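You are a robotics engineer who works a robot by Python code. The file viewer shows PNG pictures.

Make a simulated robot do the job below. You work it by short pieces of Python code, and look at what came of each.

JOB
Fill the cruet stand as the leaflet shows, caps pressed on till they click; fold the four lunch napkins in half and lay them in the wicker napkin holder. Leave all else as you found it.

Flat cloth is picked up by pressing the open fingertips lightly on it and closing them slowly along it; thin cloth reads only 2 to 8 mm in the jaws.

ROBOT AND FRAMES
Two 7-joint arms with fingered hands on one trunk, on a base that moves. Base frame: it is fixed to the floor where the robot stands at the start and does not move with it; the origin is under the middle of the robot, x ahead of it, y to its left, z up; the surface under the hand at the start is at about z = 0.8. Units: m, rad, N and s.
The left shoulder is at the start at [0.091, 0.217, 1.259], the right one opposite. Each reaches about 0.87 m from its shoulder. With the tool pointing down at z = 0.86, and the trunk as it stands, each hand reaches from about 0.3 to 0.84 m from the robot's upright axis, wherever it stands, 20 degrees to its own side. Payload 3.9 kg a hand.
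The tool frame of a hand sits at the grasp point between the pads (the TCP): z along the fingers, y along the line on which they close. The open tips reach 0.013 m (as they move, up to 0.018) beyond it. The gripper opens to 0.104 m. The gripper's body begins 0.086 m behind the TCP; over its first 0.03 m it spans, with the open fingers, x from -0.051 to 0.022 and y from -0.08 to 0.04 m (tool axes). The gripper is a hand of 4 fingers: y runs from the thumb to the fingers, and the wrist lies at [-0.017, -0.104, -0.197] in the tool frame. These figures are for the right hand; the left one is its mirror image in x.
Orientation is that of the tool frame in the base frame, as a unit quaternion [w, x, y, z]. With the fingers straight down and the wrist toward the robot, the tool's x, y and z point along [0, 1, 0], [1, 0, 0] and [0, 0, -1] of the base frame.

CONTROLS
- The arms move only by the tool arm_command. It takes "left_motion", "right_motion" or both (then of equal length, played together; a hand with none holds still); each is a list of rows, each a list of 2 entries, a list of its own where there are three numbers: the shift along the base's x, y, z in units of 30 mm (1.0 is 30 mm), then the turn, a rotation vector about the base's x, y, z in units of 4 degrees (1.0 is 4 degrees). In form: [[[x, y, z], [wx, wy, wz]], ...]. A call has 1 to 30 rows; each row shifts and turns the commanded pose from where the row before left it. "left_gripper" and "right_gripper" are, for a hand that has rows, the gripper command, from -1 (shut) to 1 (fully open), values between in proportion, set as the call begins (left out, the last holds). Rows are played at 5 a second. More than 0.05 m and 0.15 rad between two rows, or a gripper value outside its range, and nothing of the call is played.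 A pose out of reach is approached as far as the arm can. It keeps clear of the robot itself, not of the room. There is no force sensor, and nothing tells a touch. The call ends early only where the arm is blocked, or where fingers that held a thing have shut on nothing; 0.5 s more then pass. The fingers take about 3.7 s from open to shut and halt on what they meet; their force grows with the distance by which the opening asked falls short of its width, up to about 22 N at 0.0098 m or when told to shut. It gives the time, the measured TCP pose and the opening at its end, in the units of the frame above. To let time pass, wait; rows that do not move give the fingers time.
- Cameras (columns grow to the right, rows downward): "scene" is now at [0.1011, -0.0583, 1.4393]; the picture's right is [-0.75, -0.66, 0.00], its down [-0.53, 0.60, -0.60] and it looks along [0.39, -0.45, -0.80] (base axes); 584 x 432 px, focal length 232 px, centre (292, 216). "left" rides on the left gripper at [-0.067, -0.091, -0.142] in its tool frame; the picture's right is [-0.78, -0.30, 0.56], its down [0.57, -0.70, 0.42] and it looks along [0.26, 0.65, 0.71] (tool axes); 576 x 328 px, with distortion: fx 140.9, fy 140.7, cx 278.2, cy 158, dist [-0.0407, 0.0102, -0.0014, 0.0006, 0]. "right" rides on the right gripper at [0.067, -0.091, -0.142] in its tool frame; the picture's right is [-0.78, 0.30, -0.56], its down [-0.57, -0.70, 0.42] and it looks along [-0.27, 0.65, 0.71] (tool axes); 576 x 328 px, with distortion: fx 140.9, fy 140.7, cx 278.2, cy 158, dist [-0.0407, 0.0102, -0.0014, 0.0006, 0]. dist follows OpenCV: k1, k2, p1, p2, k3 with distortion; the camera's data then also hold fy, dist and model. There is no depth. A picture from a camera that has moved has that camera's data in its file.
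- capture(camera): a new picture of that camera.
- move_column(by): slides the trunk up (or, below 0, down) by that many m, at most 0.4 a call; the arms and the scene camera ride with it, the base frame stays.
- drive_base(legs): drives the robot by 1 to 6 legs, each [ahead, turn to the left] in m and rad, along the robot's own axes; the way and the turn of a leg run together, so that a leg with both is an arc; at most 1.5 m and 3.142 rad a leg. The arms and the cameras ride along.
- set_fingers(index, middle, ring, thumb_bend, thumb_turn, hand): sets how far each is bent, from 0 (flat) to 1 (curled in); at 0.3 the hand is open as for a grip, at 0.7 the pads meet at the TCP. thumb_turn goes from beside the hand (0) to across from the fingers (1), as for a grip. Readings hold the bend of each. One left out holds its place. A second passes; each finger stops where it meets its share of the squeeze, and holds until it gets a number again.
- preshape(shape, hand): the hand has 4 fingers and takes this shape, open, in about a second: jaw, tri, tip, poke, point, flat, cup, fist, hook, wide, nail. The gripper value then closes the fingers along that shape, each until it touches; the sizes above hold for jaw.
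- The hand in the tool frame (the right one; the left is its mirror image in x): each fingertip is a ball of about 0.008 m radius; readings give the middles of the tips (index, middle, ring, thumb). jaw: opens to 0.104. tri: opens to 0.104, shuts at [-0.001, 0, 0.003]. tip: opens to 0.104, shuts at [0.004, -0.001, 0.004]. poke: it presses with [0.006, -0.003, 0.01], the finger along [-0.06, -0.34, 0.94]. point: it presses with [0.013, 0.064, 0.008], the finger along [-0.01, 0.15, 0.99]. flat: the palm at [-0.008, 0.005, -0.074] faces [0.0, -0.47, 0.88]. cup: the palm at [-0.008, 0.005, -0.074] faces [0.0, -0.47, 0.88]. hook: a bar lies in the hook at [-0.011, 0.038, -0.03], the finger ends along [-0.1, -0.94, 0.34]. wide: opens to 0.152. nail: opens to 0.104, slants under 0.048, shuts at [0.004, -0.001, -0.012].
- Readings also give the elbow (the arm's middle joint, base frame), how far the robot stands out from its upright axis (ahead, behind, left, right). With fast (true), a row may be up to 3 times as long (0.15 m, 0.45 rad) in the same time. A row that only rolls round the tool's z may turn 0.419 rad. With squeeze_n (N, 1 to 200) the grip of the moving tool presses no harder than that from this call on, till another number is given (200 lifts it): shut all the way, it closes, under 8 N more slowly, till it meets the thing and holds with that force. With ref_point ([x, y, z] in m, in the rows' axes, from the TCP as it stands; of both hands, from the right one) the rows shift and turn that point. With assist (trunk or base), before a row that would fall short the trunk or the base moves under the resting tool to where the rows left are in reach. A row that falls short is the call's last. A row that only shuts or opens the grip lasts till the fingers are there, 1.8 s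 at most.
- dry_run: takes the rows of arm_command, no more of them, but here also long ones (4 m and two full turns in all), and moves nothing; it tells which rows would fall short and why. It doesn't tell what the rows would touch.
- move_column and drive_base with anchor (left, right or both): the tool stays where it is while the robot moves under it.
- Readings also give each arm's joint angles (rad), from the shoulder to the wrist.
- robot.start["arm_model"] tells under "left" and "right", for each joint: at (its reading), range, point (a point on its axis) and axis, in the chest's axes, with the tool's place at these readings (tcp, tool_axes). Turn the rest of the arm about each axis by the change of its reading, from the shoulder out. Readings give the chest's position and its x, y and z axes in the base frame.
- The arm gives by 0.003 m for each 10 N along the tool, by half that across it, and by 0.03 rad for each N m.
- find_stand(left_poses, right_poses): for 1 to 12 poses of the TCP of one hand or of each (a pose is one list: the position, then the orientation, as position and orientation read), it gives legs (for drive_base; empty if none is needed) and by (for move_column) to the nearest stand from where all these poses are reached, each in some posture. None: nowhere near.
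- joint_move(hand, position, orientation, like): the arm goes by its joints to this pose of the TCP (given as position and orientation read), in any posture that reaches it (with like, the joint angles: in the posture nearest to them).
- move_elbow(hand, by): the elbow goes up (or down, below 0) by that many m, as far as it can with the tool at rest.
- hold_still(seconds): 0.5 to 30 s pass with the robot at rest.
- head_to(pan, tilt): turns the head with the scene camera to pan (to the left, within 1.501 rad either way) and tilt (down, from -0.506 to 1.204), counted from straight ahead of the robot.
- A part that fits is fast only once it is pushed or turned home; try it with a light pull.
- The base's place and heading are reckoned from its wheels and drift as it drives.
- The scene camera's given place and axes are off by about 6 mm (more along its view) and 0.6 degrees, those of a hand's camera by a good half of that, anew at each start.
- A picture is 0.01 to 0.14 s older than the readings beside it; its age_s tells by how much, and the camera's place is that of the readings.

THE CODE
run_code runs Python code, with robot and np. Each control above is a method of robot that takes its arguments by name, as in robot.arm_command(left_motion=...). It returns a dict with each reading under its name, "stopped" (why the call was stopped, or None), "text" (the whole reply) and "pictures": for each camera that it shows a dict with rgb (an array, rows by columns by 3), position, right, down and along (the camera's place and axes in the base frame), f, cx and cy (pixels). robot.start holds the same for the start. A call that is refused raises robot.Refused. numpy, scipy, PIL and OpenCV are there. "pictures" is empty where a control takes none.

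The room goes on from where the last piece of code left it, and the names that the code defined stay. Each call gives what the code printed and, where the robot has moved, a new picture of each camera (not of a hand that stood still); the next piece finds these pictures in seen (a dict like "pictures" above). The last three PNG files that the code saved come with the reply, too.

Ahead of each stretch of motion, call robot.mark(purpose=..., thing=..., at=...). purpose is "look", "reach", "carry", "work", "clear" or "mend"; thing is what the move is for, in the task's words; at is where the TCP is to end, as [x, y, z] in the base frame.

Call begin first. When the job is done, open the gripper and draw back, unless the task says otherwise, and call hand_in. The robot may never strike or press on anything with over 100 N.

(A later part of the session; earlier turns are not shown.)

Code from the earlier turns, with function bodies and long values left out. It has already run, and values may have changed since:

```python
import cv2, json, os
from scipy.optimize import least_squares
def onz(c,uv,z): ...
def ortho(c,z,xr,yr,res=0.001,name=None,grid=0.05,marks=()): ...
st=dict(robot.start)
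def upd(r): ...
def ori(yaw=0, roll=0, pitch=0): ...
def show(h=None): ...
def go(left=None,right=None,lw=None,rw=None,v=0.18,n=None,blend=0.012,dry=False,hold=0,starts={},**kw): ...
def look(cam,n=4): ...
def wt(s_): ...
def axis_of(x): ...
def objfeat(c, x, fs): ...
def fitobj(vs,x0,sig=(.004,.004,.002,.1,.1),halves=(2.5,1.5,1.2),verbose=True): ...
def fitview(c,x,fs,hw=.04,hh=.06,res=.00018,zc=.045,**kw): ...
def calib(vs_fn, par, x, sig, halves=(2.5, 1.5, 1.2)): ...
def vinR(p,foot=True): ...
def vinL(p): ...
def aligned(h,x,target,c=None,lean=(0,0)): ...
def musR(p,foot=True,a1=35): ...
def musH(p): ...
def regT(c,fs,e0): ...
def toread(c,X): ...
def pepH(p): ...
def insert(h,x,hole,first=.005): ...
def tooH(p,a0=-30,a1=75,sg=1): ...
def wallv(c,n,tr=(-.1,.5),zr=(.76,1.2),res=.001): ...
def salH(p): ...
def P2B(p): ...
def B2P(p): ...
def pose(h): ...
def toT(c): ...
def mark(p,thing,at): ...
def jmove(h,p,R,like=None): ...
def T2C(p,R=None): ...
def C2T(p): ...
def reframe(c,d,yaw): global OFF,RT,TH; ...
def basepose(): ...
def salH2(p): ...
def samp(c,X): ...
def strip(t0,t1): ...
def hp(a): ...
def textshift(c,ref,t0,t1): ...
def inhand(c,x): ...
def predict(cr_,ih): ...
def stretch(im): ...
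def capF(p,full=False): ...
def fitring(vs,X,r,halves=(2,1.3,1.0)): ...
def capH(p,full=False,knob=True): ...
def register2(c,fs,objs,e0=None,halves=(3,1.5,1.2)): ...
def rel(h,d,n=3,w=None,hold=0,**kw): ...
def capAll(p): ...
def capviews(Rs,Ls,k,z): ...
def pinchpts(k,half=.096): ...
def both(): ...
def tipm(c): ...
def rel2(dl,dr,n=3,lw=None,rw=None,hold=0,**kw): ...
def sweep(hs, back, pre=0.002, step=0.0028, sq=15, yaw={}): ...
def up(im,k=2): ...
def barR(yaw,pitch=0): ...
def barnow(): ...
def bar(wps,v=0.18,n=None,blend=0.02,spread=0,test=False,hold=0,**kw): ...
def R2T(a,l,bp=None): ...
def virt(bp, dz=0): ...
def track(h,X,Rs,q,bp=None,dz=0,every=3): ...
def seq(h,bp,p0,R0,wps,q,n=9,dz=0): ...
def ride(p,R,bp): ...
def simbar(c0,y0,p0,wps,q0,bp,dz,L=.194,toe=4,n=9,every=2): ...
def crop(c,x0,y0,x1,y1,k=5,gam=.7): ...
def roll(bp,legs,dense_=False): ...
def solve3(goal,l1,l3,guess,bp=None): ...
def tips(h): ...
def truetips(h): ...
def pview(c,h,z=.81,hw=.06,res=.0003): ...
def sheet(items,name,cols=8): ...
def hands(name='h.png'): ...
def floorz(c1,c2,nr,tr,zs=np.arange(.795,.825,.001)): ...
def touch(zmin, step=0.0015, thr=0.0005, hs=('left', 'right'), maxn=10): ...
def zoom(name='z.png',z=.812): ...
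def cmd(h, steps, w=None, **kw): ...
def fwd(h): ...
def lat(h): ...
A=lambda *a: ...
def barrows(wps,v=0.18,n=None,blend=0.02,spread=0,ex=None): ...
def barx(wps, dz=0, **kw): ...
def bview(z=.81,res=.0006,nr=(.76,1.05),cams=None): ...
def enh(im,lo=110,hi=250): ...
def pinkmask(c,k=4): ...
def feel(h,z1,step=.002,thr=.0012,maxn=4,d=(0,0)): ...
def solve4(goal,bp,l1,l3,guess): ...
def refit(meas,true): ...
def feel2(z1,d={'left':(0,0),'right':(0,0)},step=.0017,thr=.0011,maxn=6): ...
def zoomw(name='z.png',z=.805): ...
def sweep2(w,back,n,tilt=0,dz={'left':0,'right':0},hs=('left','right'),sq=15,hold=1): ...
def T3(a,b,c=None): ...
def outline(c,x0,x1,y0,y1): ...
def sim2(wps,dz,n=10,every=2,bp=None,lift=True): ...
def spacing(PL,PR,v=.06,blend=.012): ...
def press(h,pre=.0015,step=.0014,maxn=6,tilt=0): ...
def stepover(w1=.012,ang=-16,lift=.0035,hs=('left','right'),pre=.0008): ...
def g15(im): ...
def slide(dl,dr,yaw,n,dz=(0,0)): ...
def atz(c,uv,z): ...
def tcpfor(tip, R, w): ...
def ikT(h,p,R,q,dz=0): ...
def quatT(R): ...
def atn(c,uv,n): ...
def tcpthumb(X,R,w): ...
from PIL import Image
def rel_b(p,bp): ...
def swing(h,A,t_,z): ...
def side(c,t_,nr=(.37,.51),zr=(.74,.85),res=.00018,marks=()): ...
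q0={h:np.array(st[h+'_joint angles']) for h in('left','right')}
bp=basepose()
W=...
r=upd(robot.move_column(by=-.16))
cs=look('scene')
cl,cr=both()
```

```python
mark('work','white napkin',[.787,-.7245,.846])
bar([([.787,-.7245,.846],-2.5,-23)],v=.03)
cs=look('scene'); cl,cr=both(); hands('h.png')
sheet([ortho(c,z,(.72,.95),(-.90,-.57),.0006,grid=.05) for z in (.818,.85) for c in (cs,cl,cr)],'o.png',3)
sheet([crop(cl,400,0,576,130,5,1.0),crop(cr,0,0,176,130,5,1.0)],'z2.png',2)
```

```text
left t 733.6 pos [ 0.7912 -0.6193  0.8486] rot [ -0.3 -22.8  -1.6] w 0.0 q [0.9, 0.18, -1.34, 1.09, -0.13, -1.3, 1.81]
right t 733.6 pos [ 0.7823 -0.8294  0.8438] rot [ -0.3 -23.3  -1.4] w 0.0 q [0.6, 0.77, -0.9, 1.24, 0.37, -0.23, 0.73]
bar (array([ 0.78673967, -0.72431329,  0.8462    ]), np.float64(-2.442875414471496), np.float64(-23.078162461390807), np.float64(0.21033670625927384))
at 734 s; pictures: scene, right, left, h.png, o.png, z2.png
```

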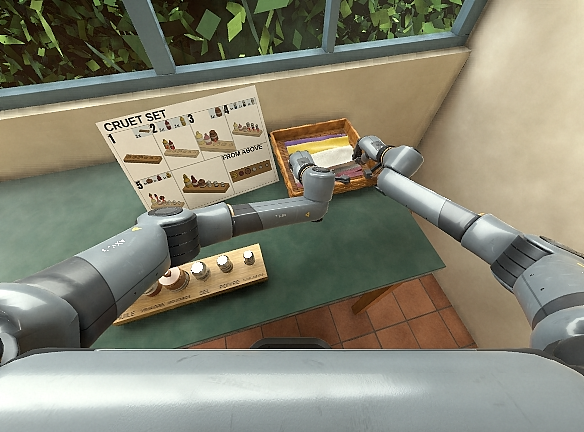

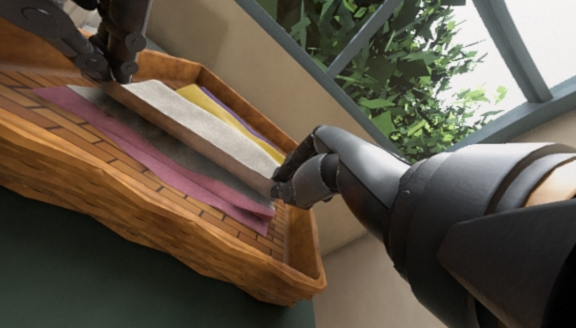

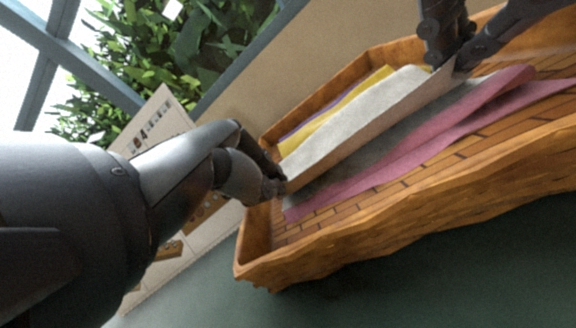

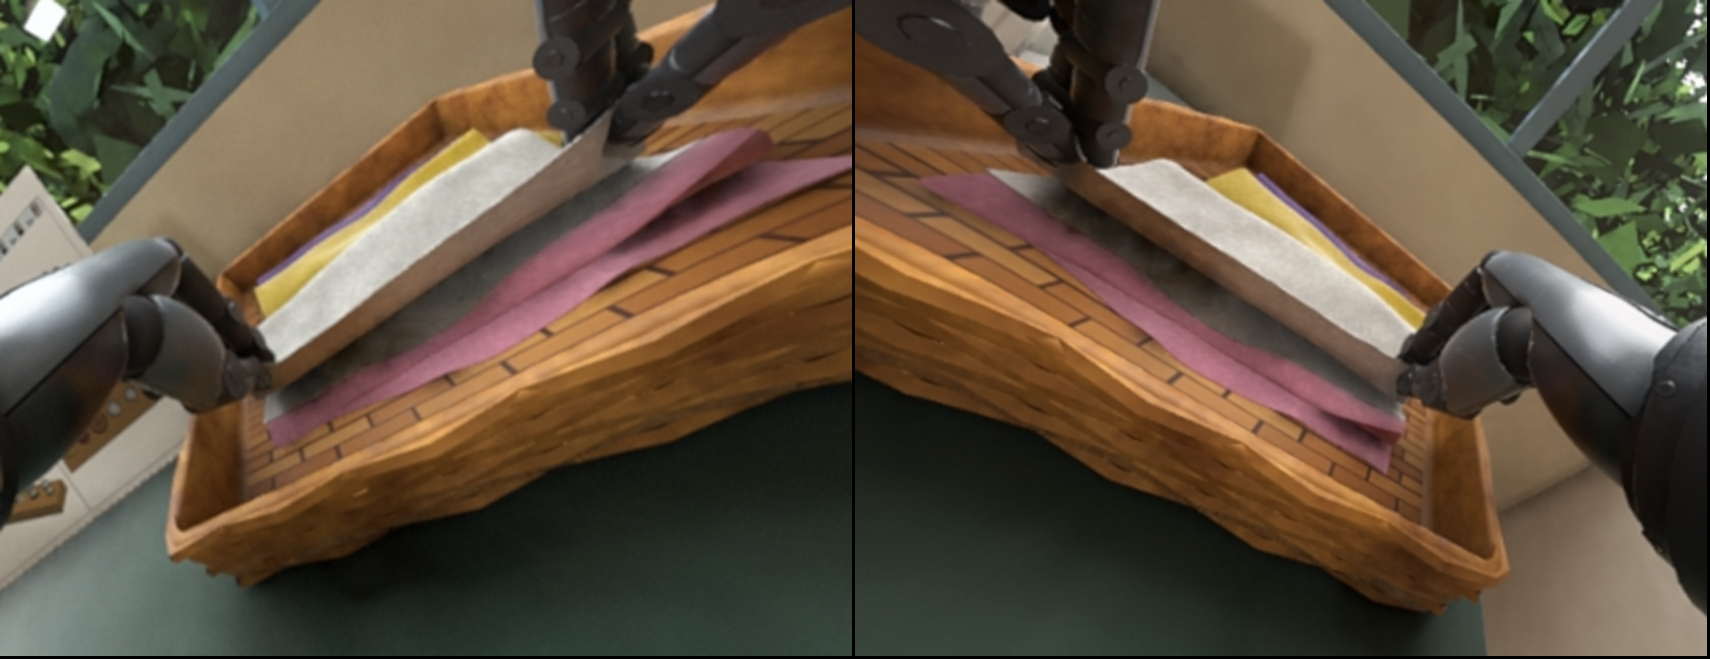

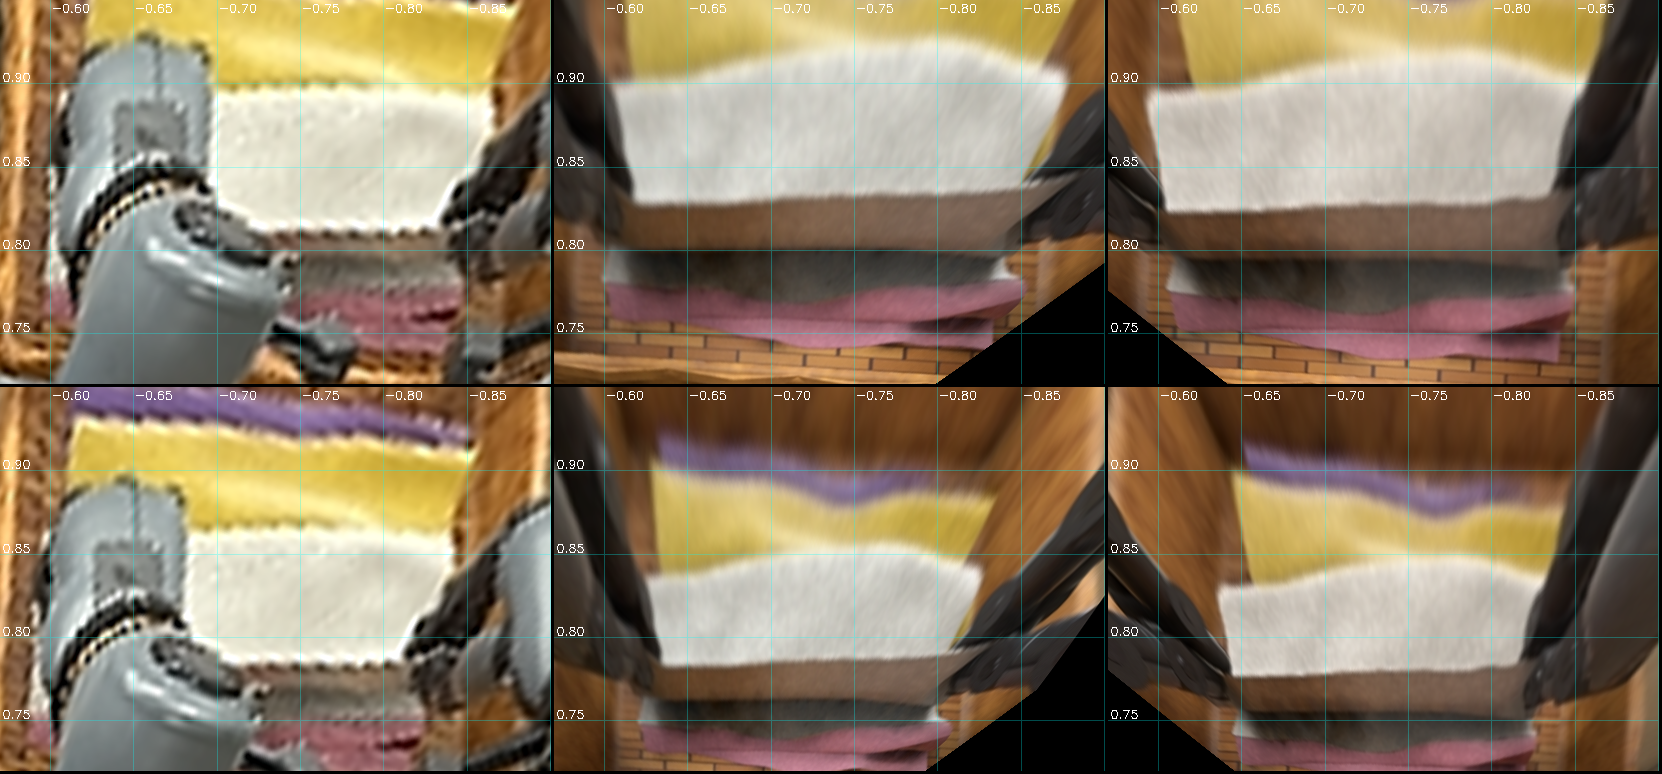

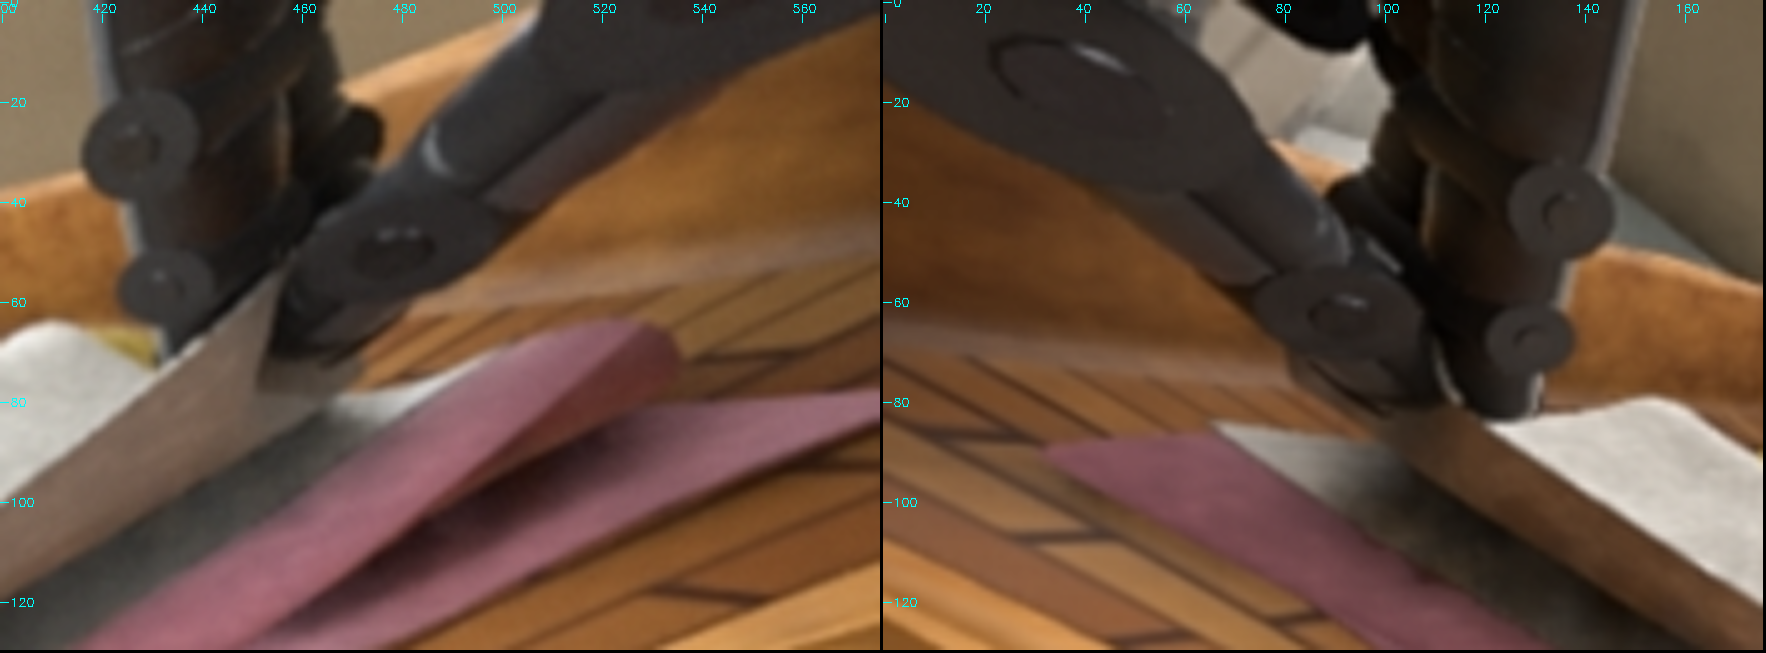

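```python
mark('work','white napkin',[.782,-.7245,.842])
bar([([.782,-.7245,.842],-2.5,-23)],n=2)
mark('clear','white napkin',[.765,-.7245,.915])
rel2([-.002,0,.004],[-.002,0,.004],n=4,lw=.028,rw=.028,hold=2)
bar([([.768,-.7245,.862],-2.5,-23),([.765,-.7245,.915],-2.5,-23)],v=.06,blend=.008)
cs=look('scene'); cl,cr=both(); hands('h.png')
bview(.82,nr=(.70,1.02))
Image.fromarray(crop(cs,260,110,400,215,8,1.0)).save('s.png')
```

```text
left t 734.5 pos [ 0.7867 -0.6195  0.8448] rot [ -0.3 -22.9  -1.6] w 0.0 q [0.89, 0.18, -1.35, 1.09, -0.14, -1.3, 1.82]
right t 734.5 pos [ 0.7774 -0.8292  0.8394] rot [ -0.3 -23.3  -1.6] w 0.0 q [0.58, 0.77, -0.89, 1.25, 0.35, -0.23, 0.73]
bar (array([ 0.78205884, -0.72436128,  0.8421    ]), np.float64(-2.552293475578515), np.float64(-23.122057741336484), np.float64(0.2099921903309739))
left t 738.7 pos [ 0.77   -0.6189  0.9177] rot [ -0.2 -22.9  -1.1] w 0.028 q [0.91, 0.24, -1.26, 1.34, -0.11, -1.48, 1.7]
right t 738.7 pos [ 0.7607 -0.8294  0.912 ] rot [ -0.3 -23.3  -1.4] w 0.028 q [0.61, 0.99, -0.93, 1.52, 0.4, -0.34, 0.84]
bar (array([ 0.76534657, -0.72415553,  0.91485   ]), np.float64(-2.5162972228113114), np.float64(-23.100734631229024), np.float64(0.21071578013997888))
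at 739 s; pictures: scene, right, left, h.png, o.png, s.png
```

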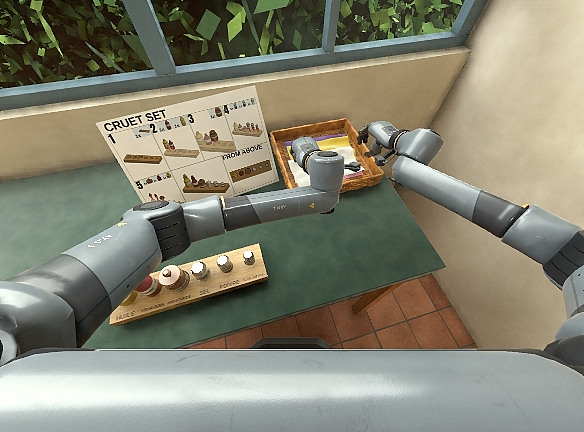

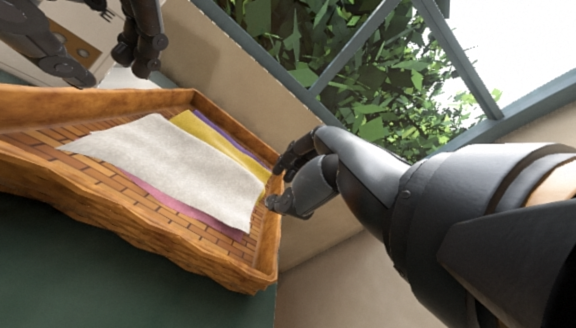

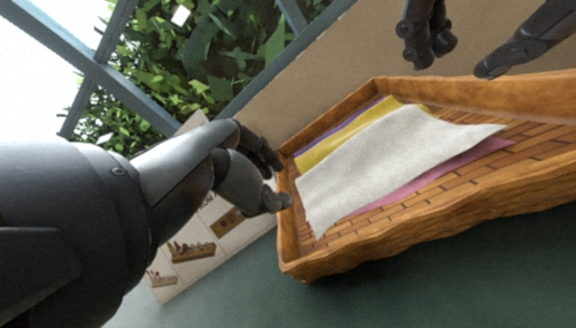

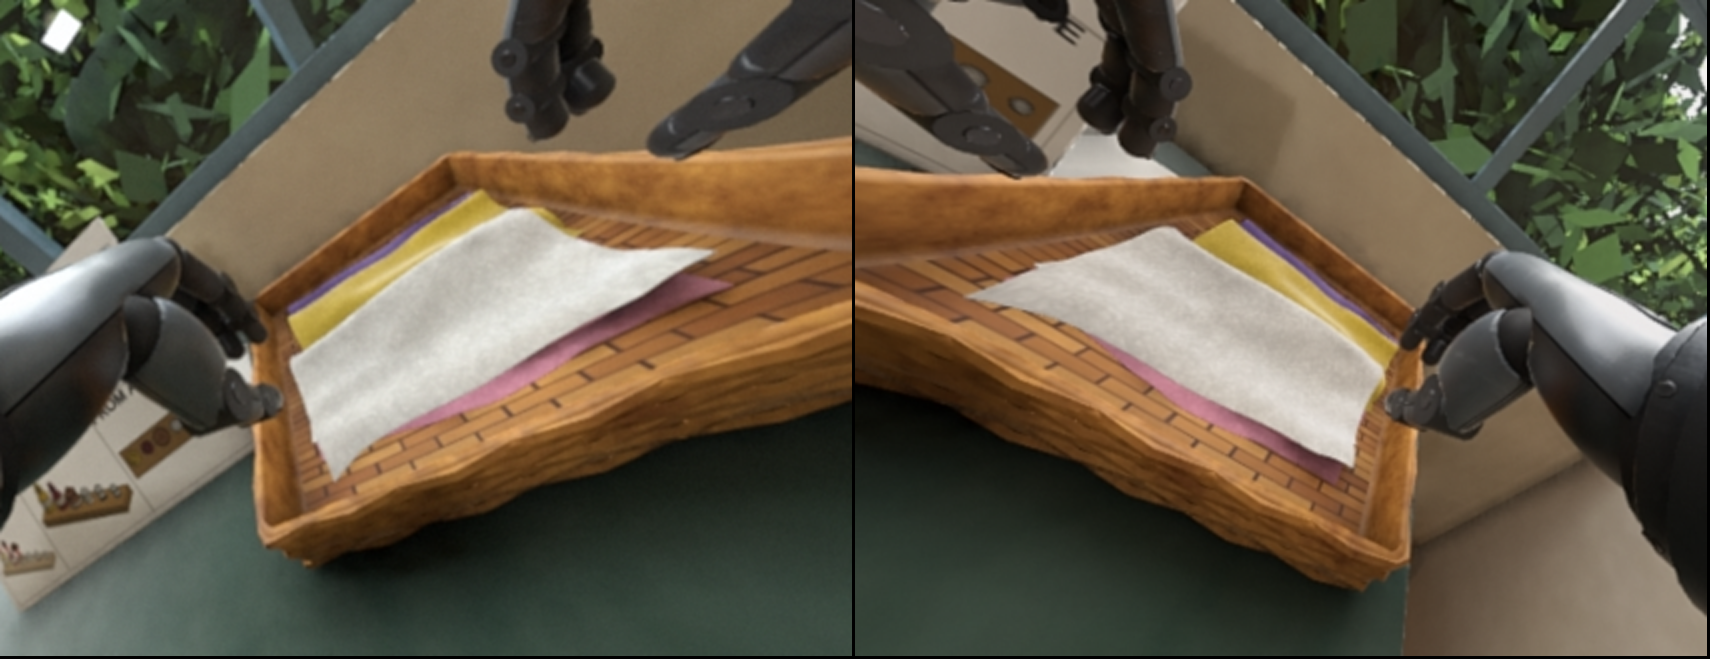

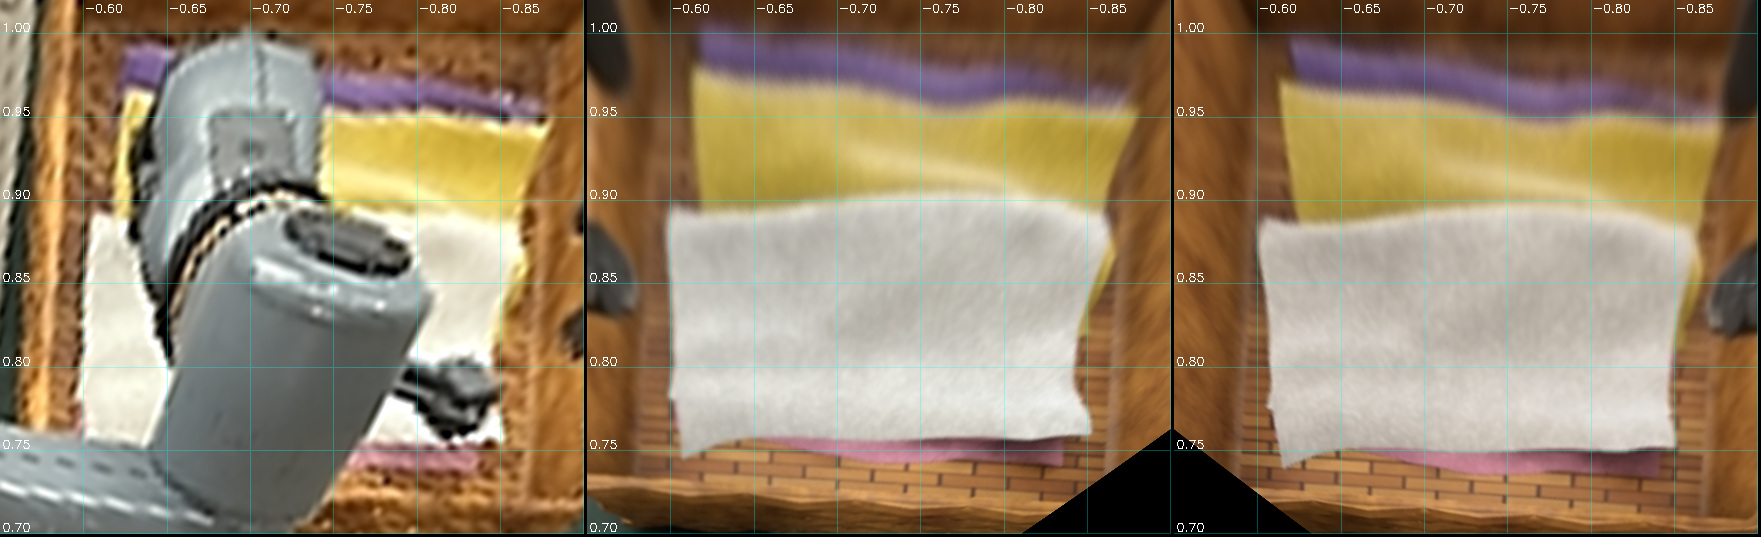

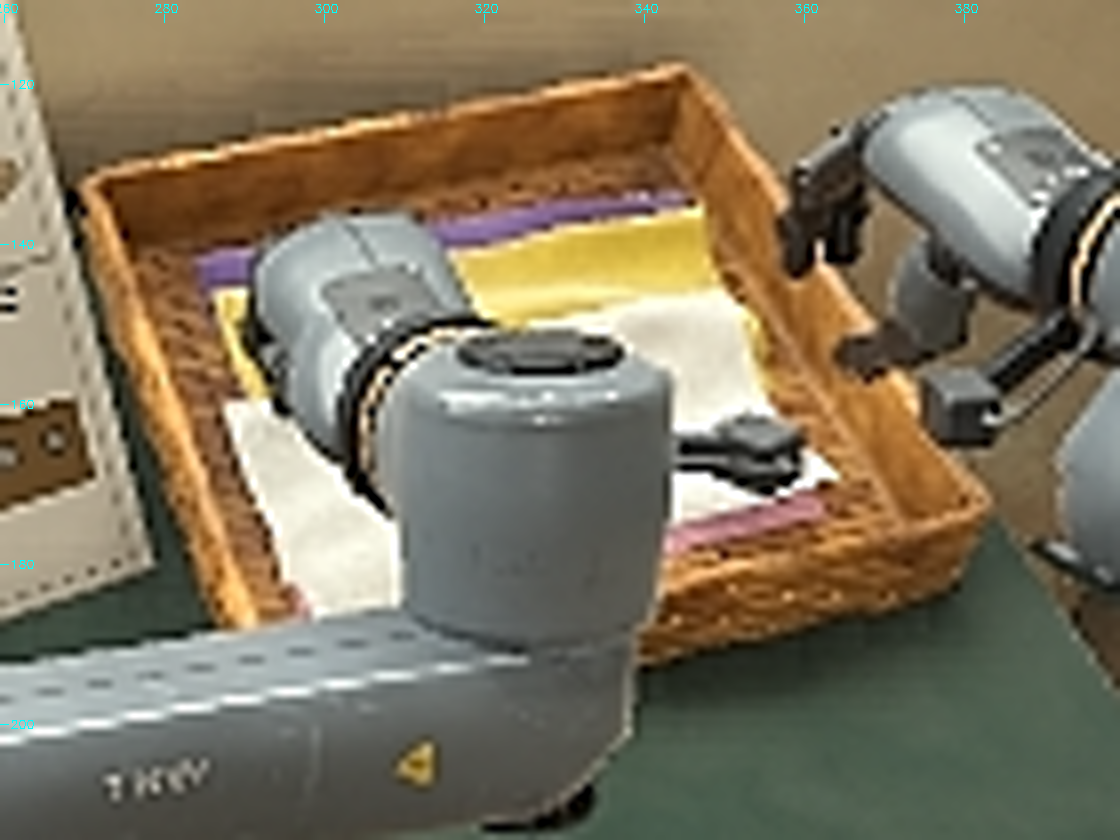

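```python
cl=look('left',10); cr=look('right',8)
sheet([crop(cl,280,160,350,250,7,1),crop(cr,45,100,185,170,7,1),crop(cl,385,90,525,160,7,1),crop(cr,205,165,280,250,7,1)],'h.png',2)
```

```text
at 739 s; pictures: h.png
```

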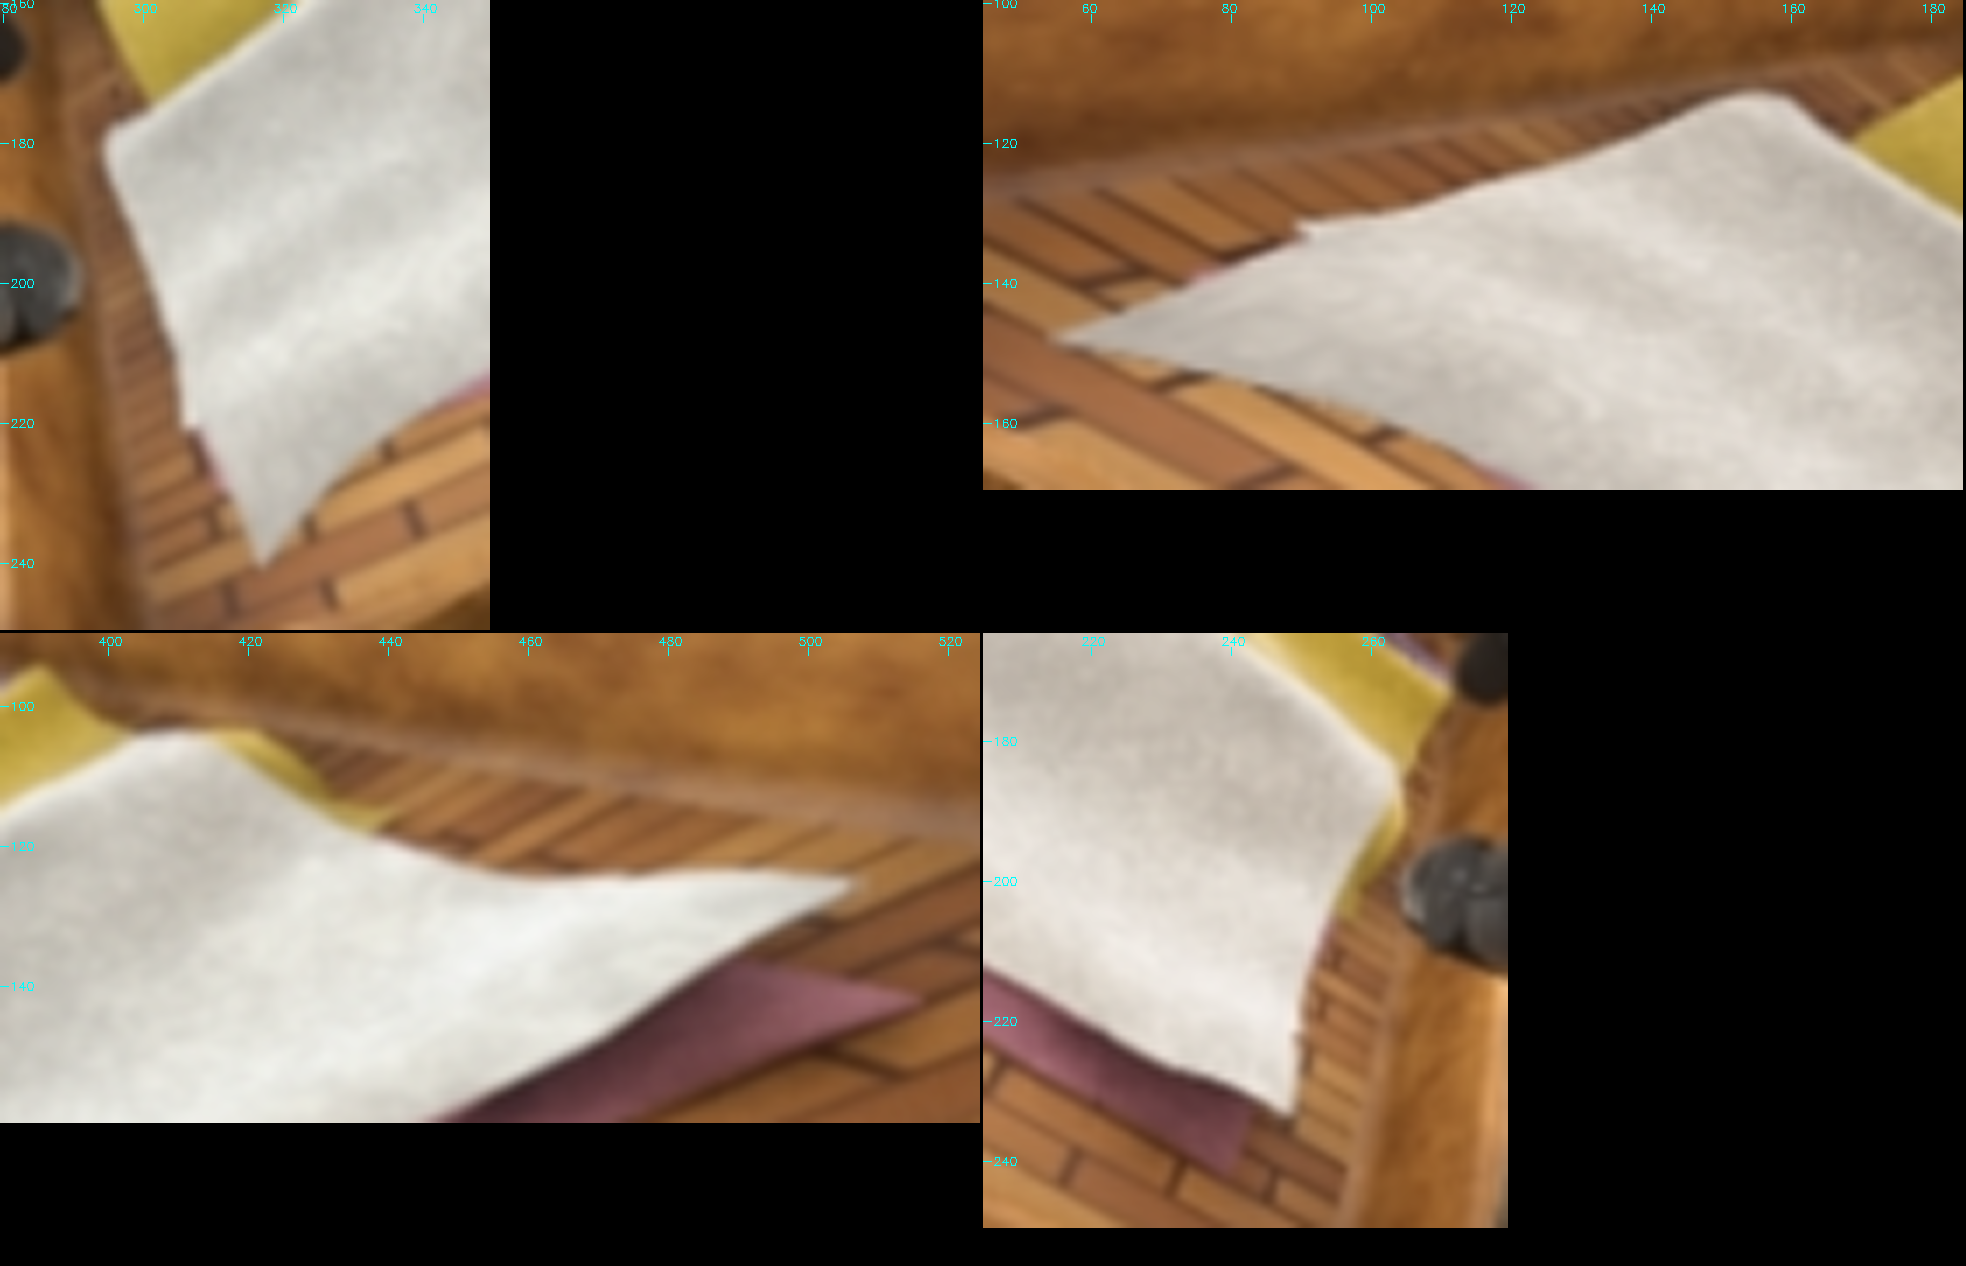

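```python
UL=T3((317,241.3),(53.5,148.5)); LL=T3((305.5,221),(89,131.3)); FL=T3((294.3,180),(156,112.7)); PKL=T3((310,229.5),(73,139))
UR=T3((508,125.3),(248.5,234)); FR=T3((410,103.5),(263.5,186)); PKR=T3((516.5,142),(239.5,242)); YR=T3((441.5,115),(257,205.5))
print(np.linalg.norm(UL-LL),np.linalg.norm(UL-FL),np.linalg.norm(LL-FL),np.linalg.norm(UR-FR))
for z in(.808,.812,.816): print(z,[onz(c,uv,z).round(4).tolist() for c,uv in((cl,(317,241.3)),(cr,(53.5,148.5)),(cl,(305.5,221)),(cr,(89,131.3)))])
```

```text
[ 0.7547 -0.5979  0.7973] [[np.float64(0.5), np.float64(1.3)], [np.float64(2.6), np.float64(-1.1)]]
[ 0.7914 -0.5915  0.8042] [[np.float64(0.5), np.float64(1.2)], [np.float64(1.8), np.float64(-1.0)]]
[ 0.893  -0.5977  0.8168] [[np.float64(0.4), np.float64(0.7)], [np.float64(0.7), np.float64(-0.7)]]
[ 0.7746 -0.5938  0.8004] [[np.float64(0.8), np.float64(1.8)], [np.float64(2.9), np.float64(-1.5)]]
[ 0.7575 -0.8537  0.8163] [[np.float64(4.0), np.float64(2.1)], [np.float64(1.1), np.float64(-2.0)]]
[ 0.8841 -0.8645  0.8162] [[np.float64(1.1), np.float64(1.2)], [np.float64(0.7), np.float64(-1.0)]]
[ 0.748  -0.8483  0.8014] [[np.float64(3.4), np.float64(1.8)], [np.float64(0.9), np.float64(-1.7)]]
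[ 0.8325 -0.8647  0.8028] [[np.float64(1.4), np.float64(1.2)], [np.float64(0.7), np.float64(-1.1)]]
0.037887464945546255 0.1396681065956004 0.10256588126662786 0.1270598677789333
0.808 [[0.7507, -0.602, 0.808], [0.7458, -0.6065, 0.808], [0.791, -0.5928, 0.808], [0.7856, -0.5954, 0.808]]
0.812 [[0.7483, -0.6036, 0.812], [0.7433, -0.6095, 0.812], [0.7879, -0.5946, 0.812], [0.7823, -0.5987, 0.812]]
0.816 [[0.746, -0.6052, 0.816], [0.7408, -0.6125, 0.816], [0.7848, -0.5964, 0.816], [0.7791, -0.6019, 0.816]]
at 739 s; pictures: none, as the robot has not moved
```

```python
Rs=ori(-3,0,10); ws=.04
P1=tcpfor([.853,-.634,.842],Rs,ws); print(P1)
mark('mend','white napkin',P1)
go(left=[(P1+[-.01,0,.04],ori(-3,0,3)),(P1,Rs)],lw=ws,v=.09,hold=1)
print(truetips('left').round(4).tolist(),B2P(st['left_elbow']))
cl=look('left',8); cr=look('right',8); hands('h.png'); c0=cr
sheet([crop(cr,45,70,205,170,6,1),crop(cl,220,110,380,260,5,1)],'z2.png',2)
```

```text
[ 0.81965814 -0.63225263  0.85071456]
left t 741.4 pos [ 0.8194 -0.6323  0.8508] rot [ 0.2 10.  -3.2] w 0.0388 q [1.13, -0.0, -1.04, 0.63, 0.56, -1.16, 1.22]
[[0.8528, -0.6431, 0.8424], [0.8543, -0.6233, 0.8417], [0.7963, -0.6313, 0.853]] [ 0.53537312 -0.3415367   1.123     ]
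at 741 s; pictures: scene, left, h.png, z2.png
```

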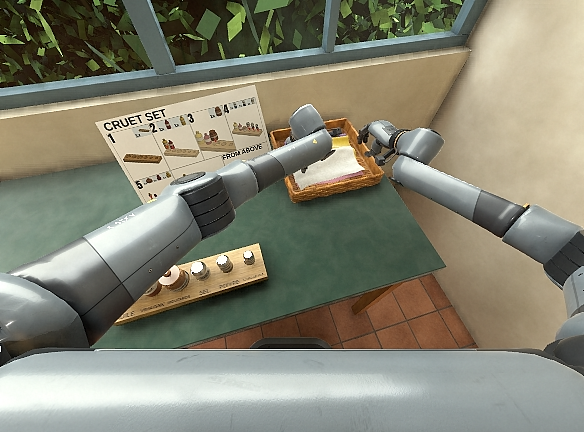

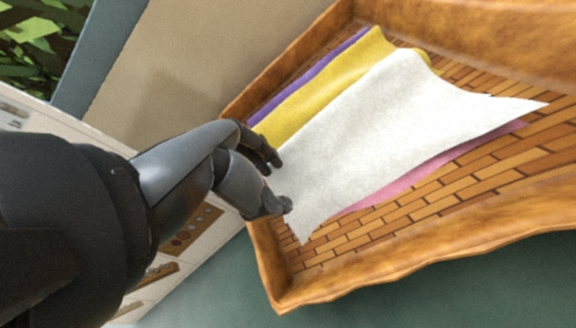

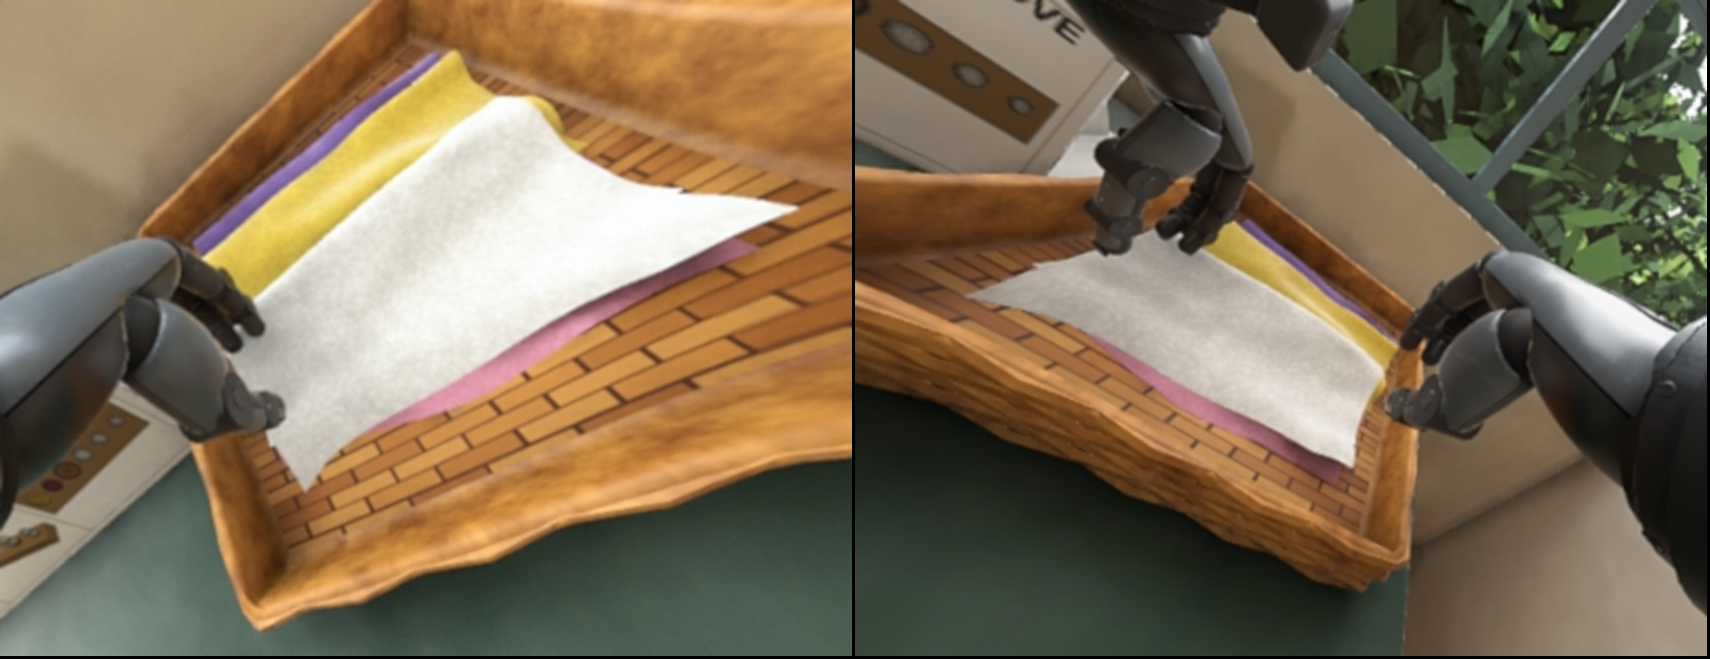

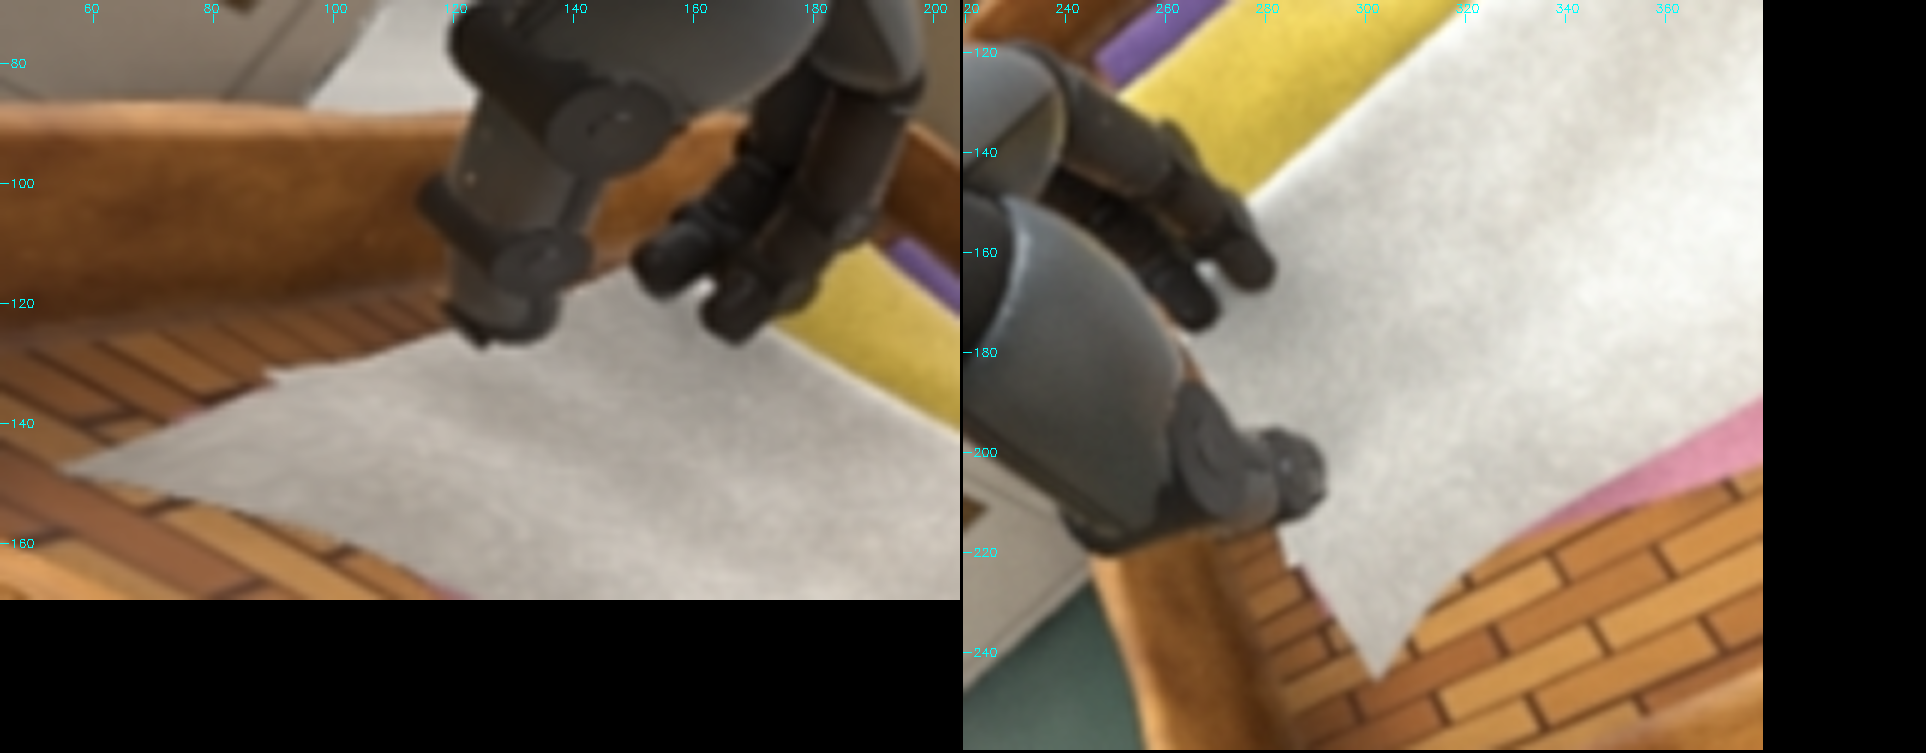

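```python
q,e=ikT('left',pose('left')[0]+[.04,0,-.016],Rs,st['left_joint angles']); print(q.round(2),e)
def flow(a,b,uv,r=5):
    A=cv2.cvtColor(a['rgb'],cv2.COLOR_RGB2LAB)[...,0].astype(np.float32); B=cv2.cvtColor(b['rgb'],cv2.COLOR_RGB2LAB)[...,0].astype(np.float32)
    x,y=int(round(uv[0])),int(round(uv[1])); T_=A[y-r:y+r+1,x-r:x+r+1]
    def f(p):
        P=cv2.getRectSubPix(B,(2*r+1,2*r+1),(x+p[0],y+p[1])); return ((P-P.mean())*T_.std()/P.std()-(T_-T_.mean())).ravel()
    return least_squares(f,[0,0],diff_step=None,jac=lambda p:np.stack([(f(p+d)-f(p-d))/.5 for d in(np.array([.25,0]),np.array([0,.25]))],1)).x.round(2)
def dif(a,b,box=(45,70,285,250),k=4,g=4):
    x0,y0,x1,y1=box; A=a['rgb'].astype(float); B=b['rgb'].astype(float); B*=np.median(A[250:,:200])/np.median(B[250:,:200])
    D=np.clip(128+g*(B-A),0,255).astype(np.uint8); return cv2.resize(D[y0:y1,x0:x1],None,fx=k,fy=k,interpolation=cv2.INTER_CUBIC)
def stepL(dn,dz,n=2):
    global cl,cr
    prev=cr; rel('left',[dn,0,dz],n=n); cr=look('right',8); cl=look('left',6)
    print(truetips('left')[:2].round(4).tolist(),'UL',flow(c0,cr,(60,148)),'LL',flow(c0,cr,(91,132),3),'UR',flow(c0,cr,(246,231)))
    sheet([crop(cr,45,70,205,170,6,1),dif(prev,cr,(45,70,205,170),6)],'z2.png',2)
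mark('mend','white napkin',P1+[.03,0,-.012])
stepL(.002,-.007)
```

```text
[ 1.39 -0.06 -1.98  0.36  1.56 -0.83  1.23] 0.1353878358727942
[[0.8546, -0.6432, 0.8352], [0.8561, -0.6235, 0.8345]] UL [-0.5  -0.13] LL [-0.33 -0.14] UR [-0.32 -0.11]
at 742 s; pictures: scene, left, z2.png
```

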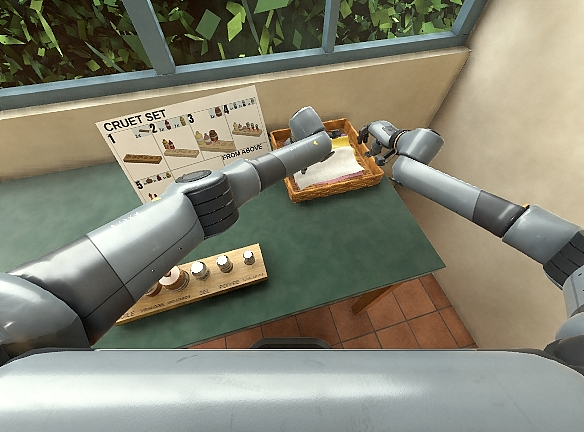

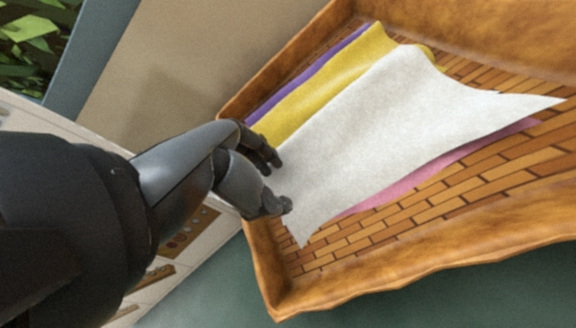

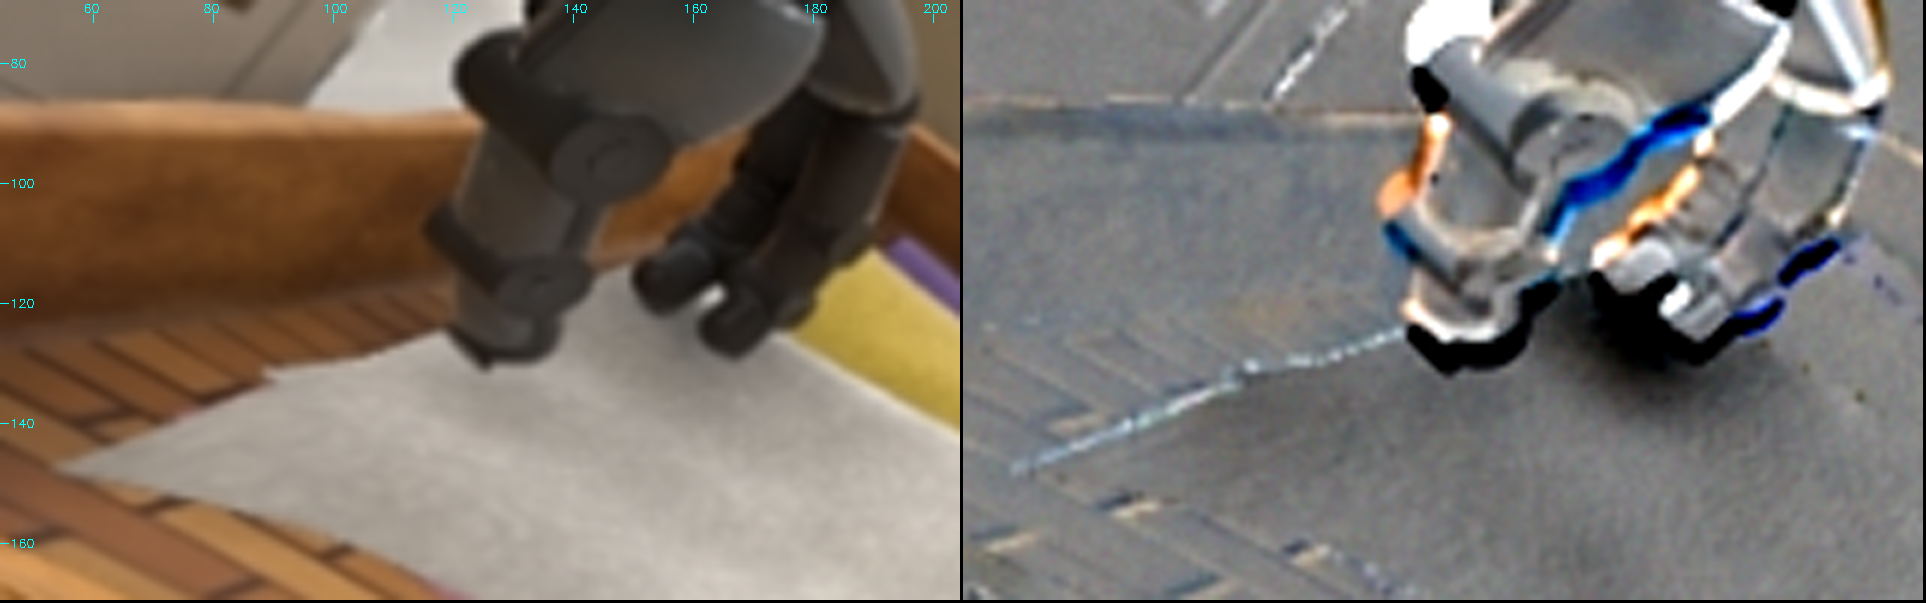

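```python
r=upd(robot.move_column(by=-.07,anchor='both')); print(r['stopped']); show(); print(B2P(st['left_elbow']))
q,e=ikT('left',pose('left')[0]+[.04,0,-.01],Rs,st['left_joint angles']); print(q.round(2),e)
cr=look('right',8); cl=look('left',6); print('UL',flow(c0,cr,(60,148)),'LL',flow(c0,cr,(91,132),3),'UR',flow(c0,cr,(246,231)),truetips('left').round(4).tolist())
c0=cr
stepL(.003,-.003)
```

```text
None
left t 743.9 pos [ 0.8213 -0.6318  0.8442] rot [ 0.3 10.2 -3.2] w 0.0388 q [1.18, 0.11, -1.03, 0.84, 0.62, -1.32, 1.23]
right t 743.9 pos [ 0.7607 -0.8299  0.9128] rot [ -0.3 -23.3  -1.4] w 0.028 q [0.71, 1.12, -0.95, 1.66, 0.55, -0.43, 0.83]
[ 0.55843486 -0.32149185  1.0731    ]
[ 1.48 -0.04 -1.85  0.36  1.56 -0.97  1.14] 0.012293200089671654
UL [-0.32  0.65] LL [-0.17  0.49] UR [-0.56  0.22] [[0.8546, -0.6425, 0.8357], [0.8561, -0.6228, 0.835], [0.7982, -0.6308, 0.8465]]
[[0.8575, -0.6427, 0.8316], [0.859, -0.6229, 0.831]] UL [ 0.59 -0.55] LL [ 0.53 -0.38] UR [ 0.22 -0.54]
at 745 s; pictures: scene, left, z2.png
```

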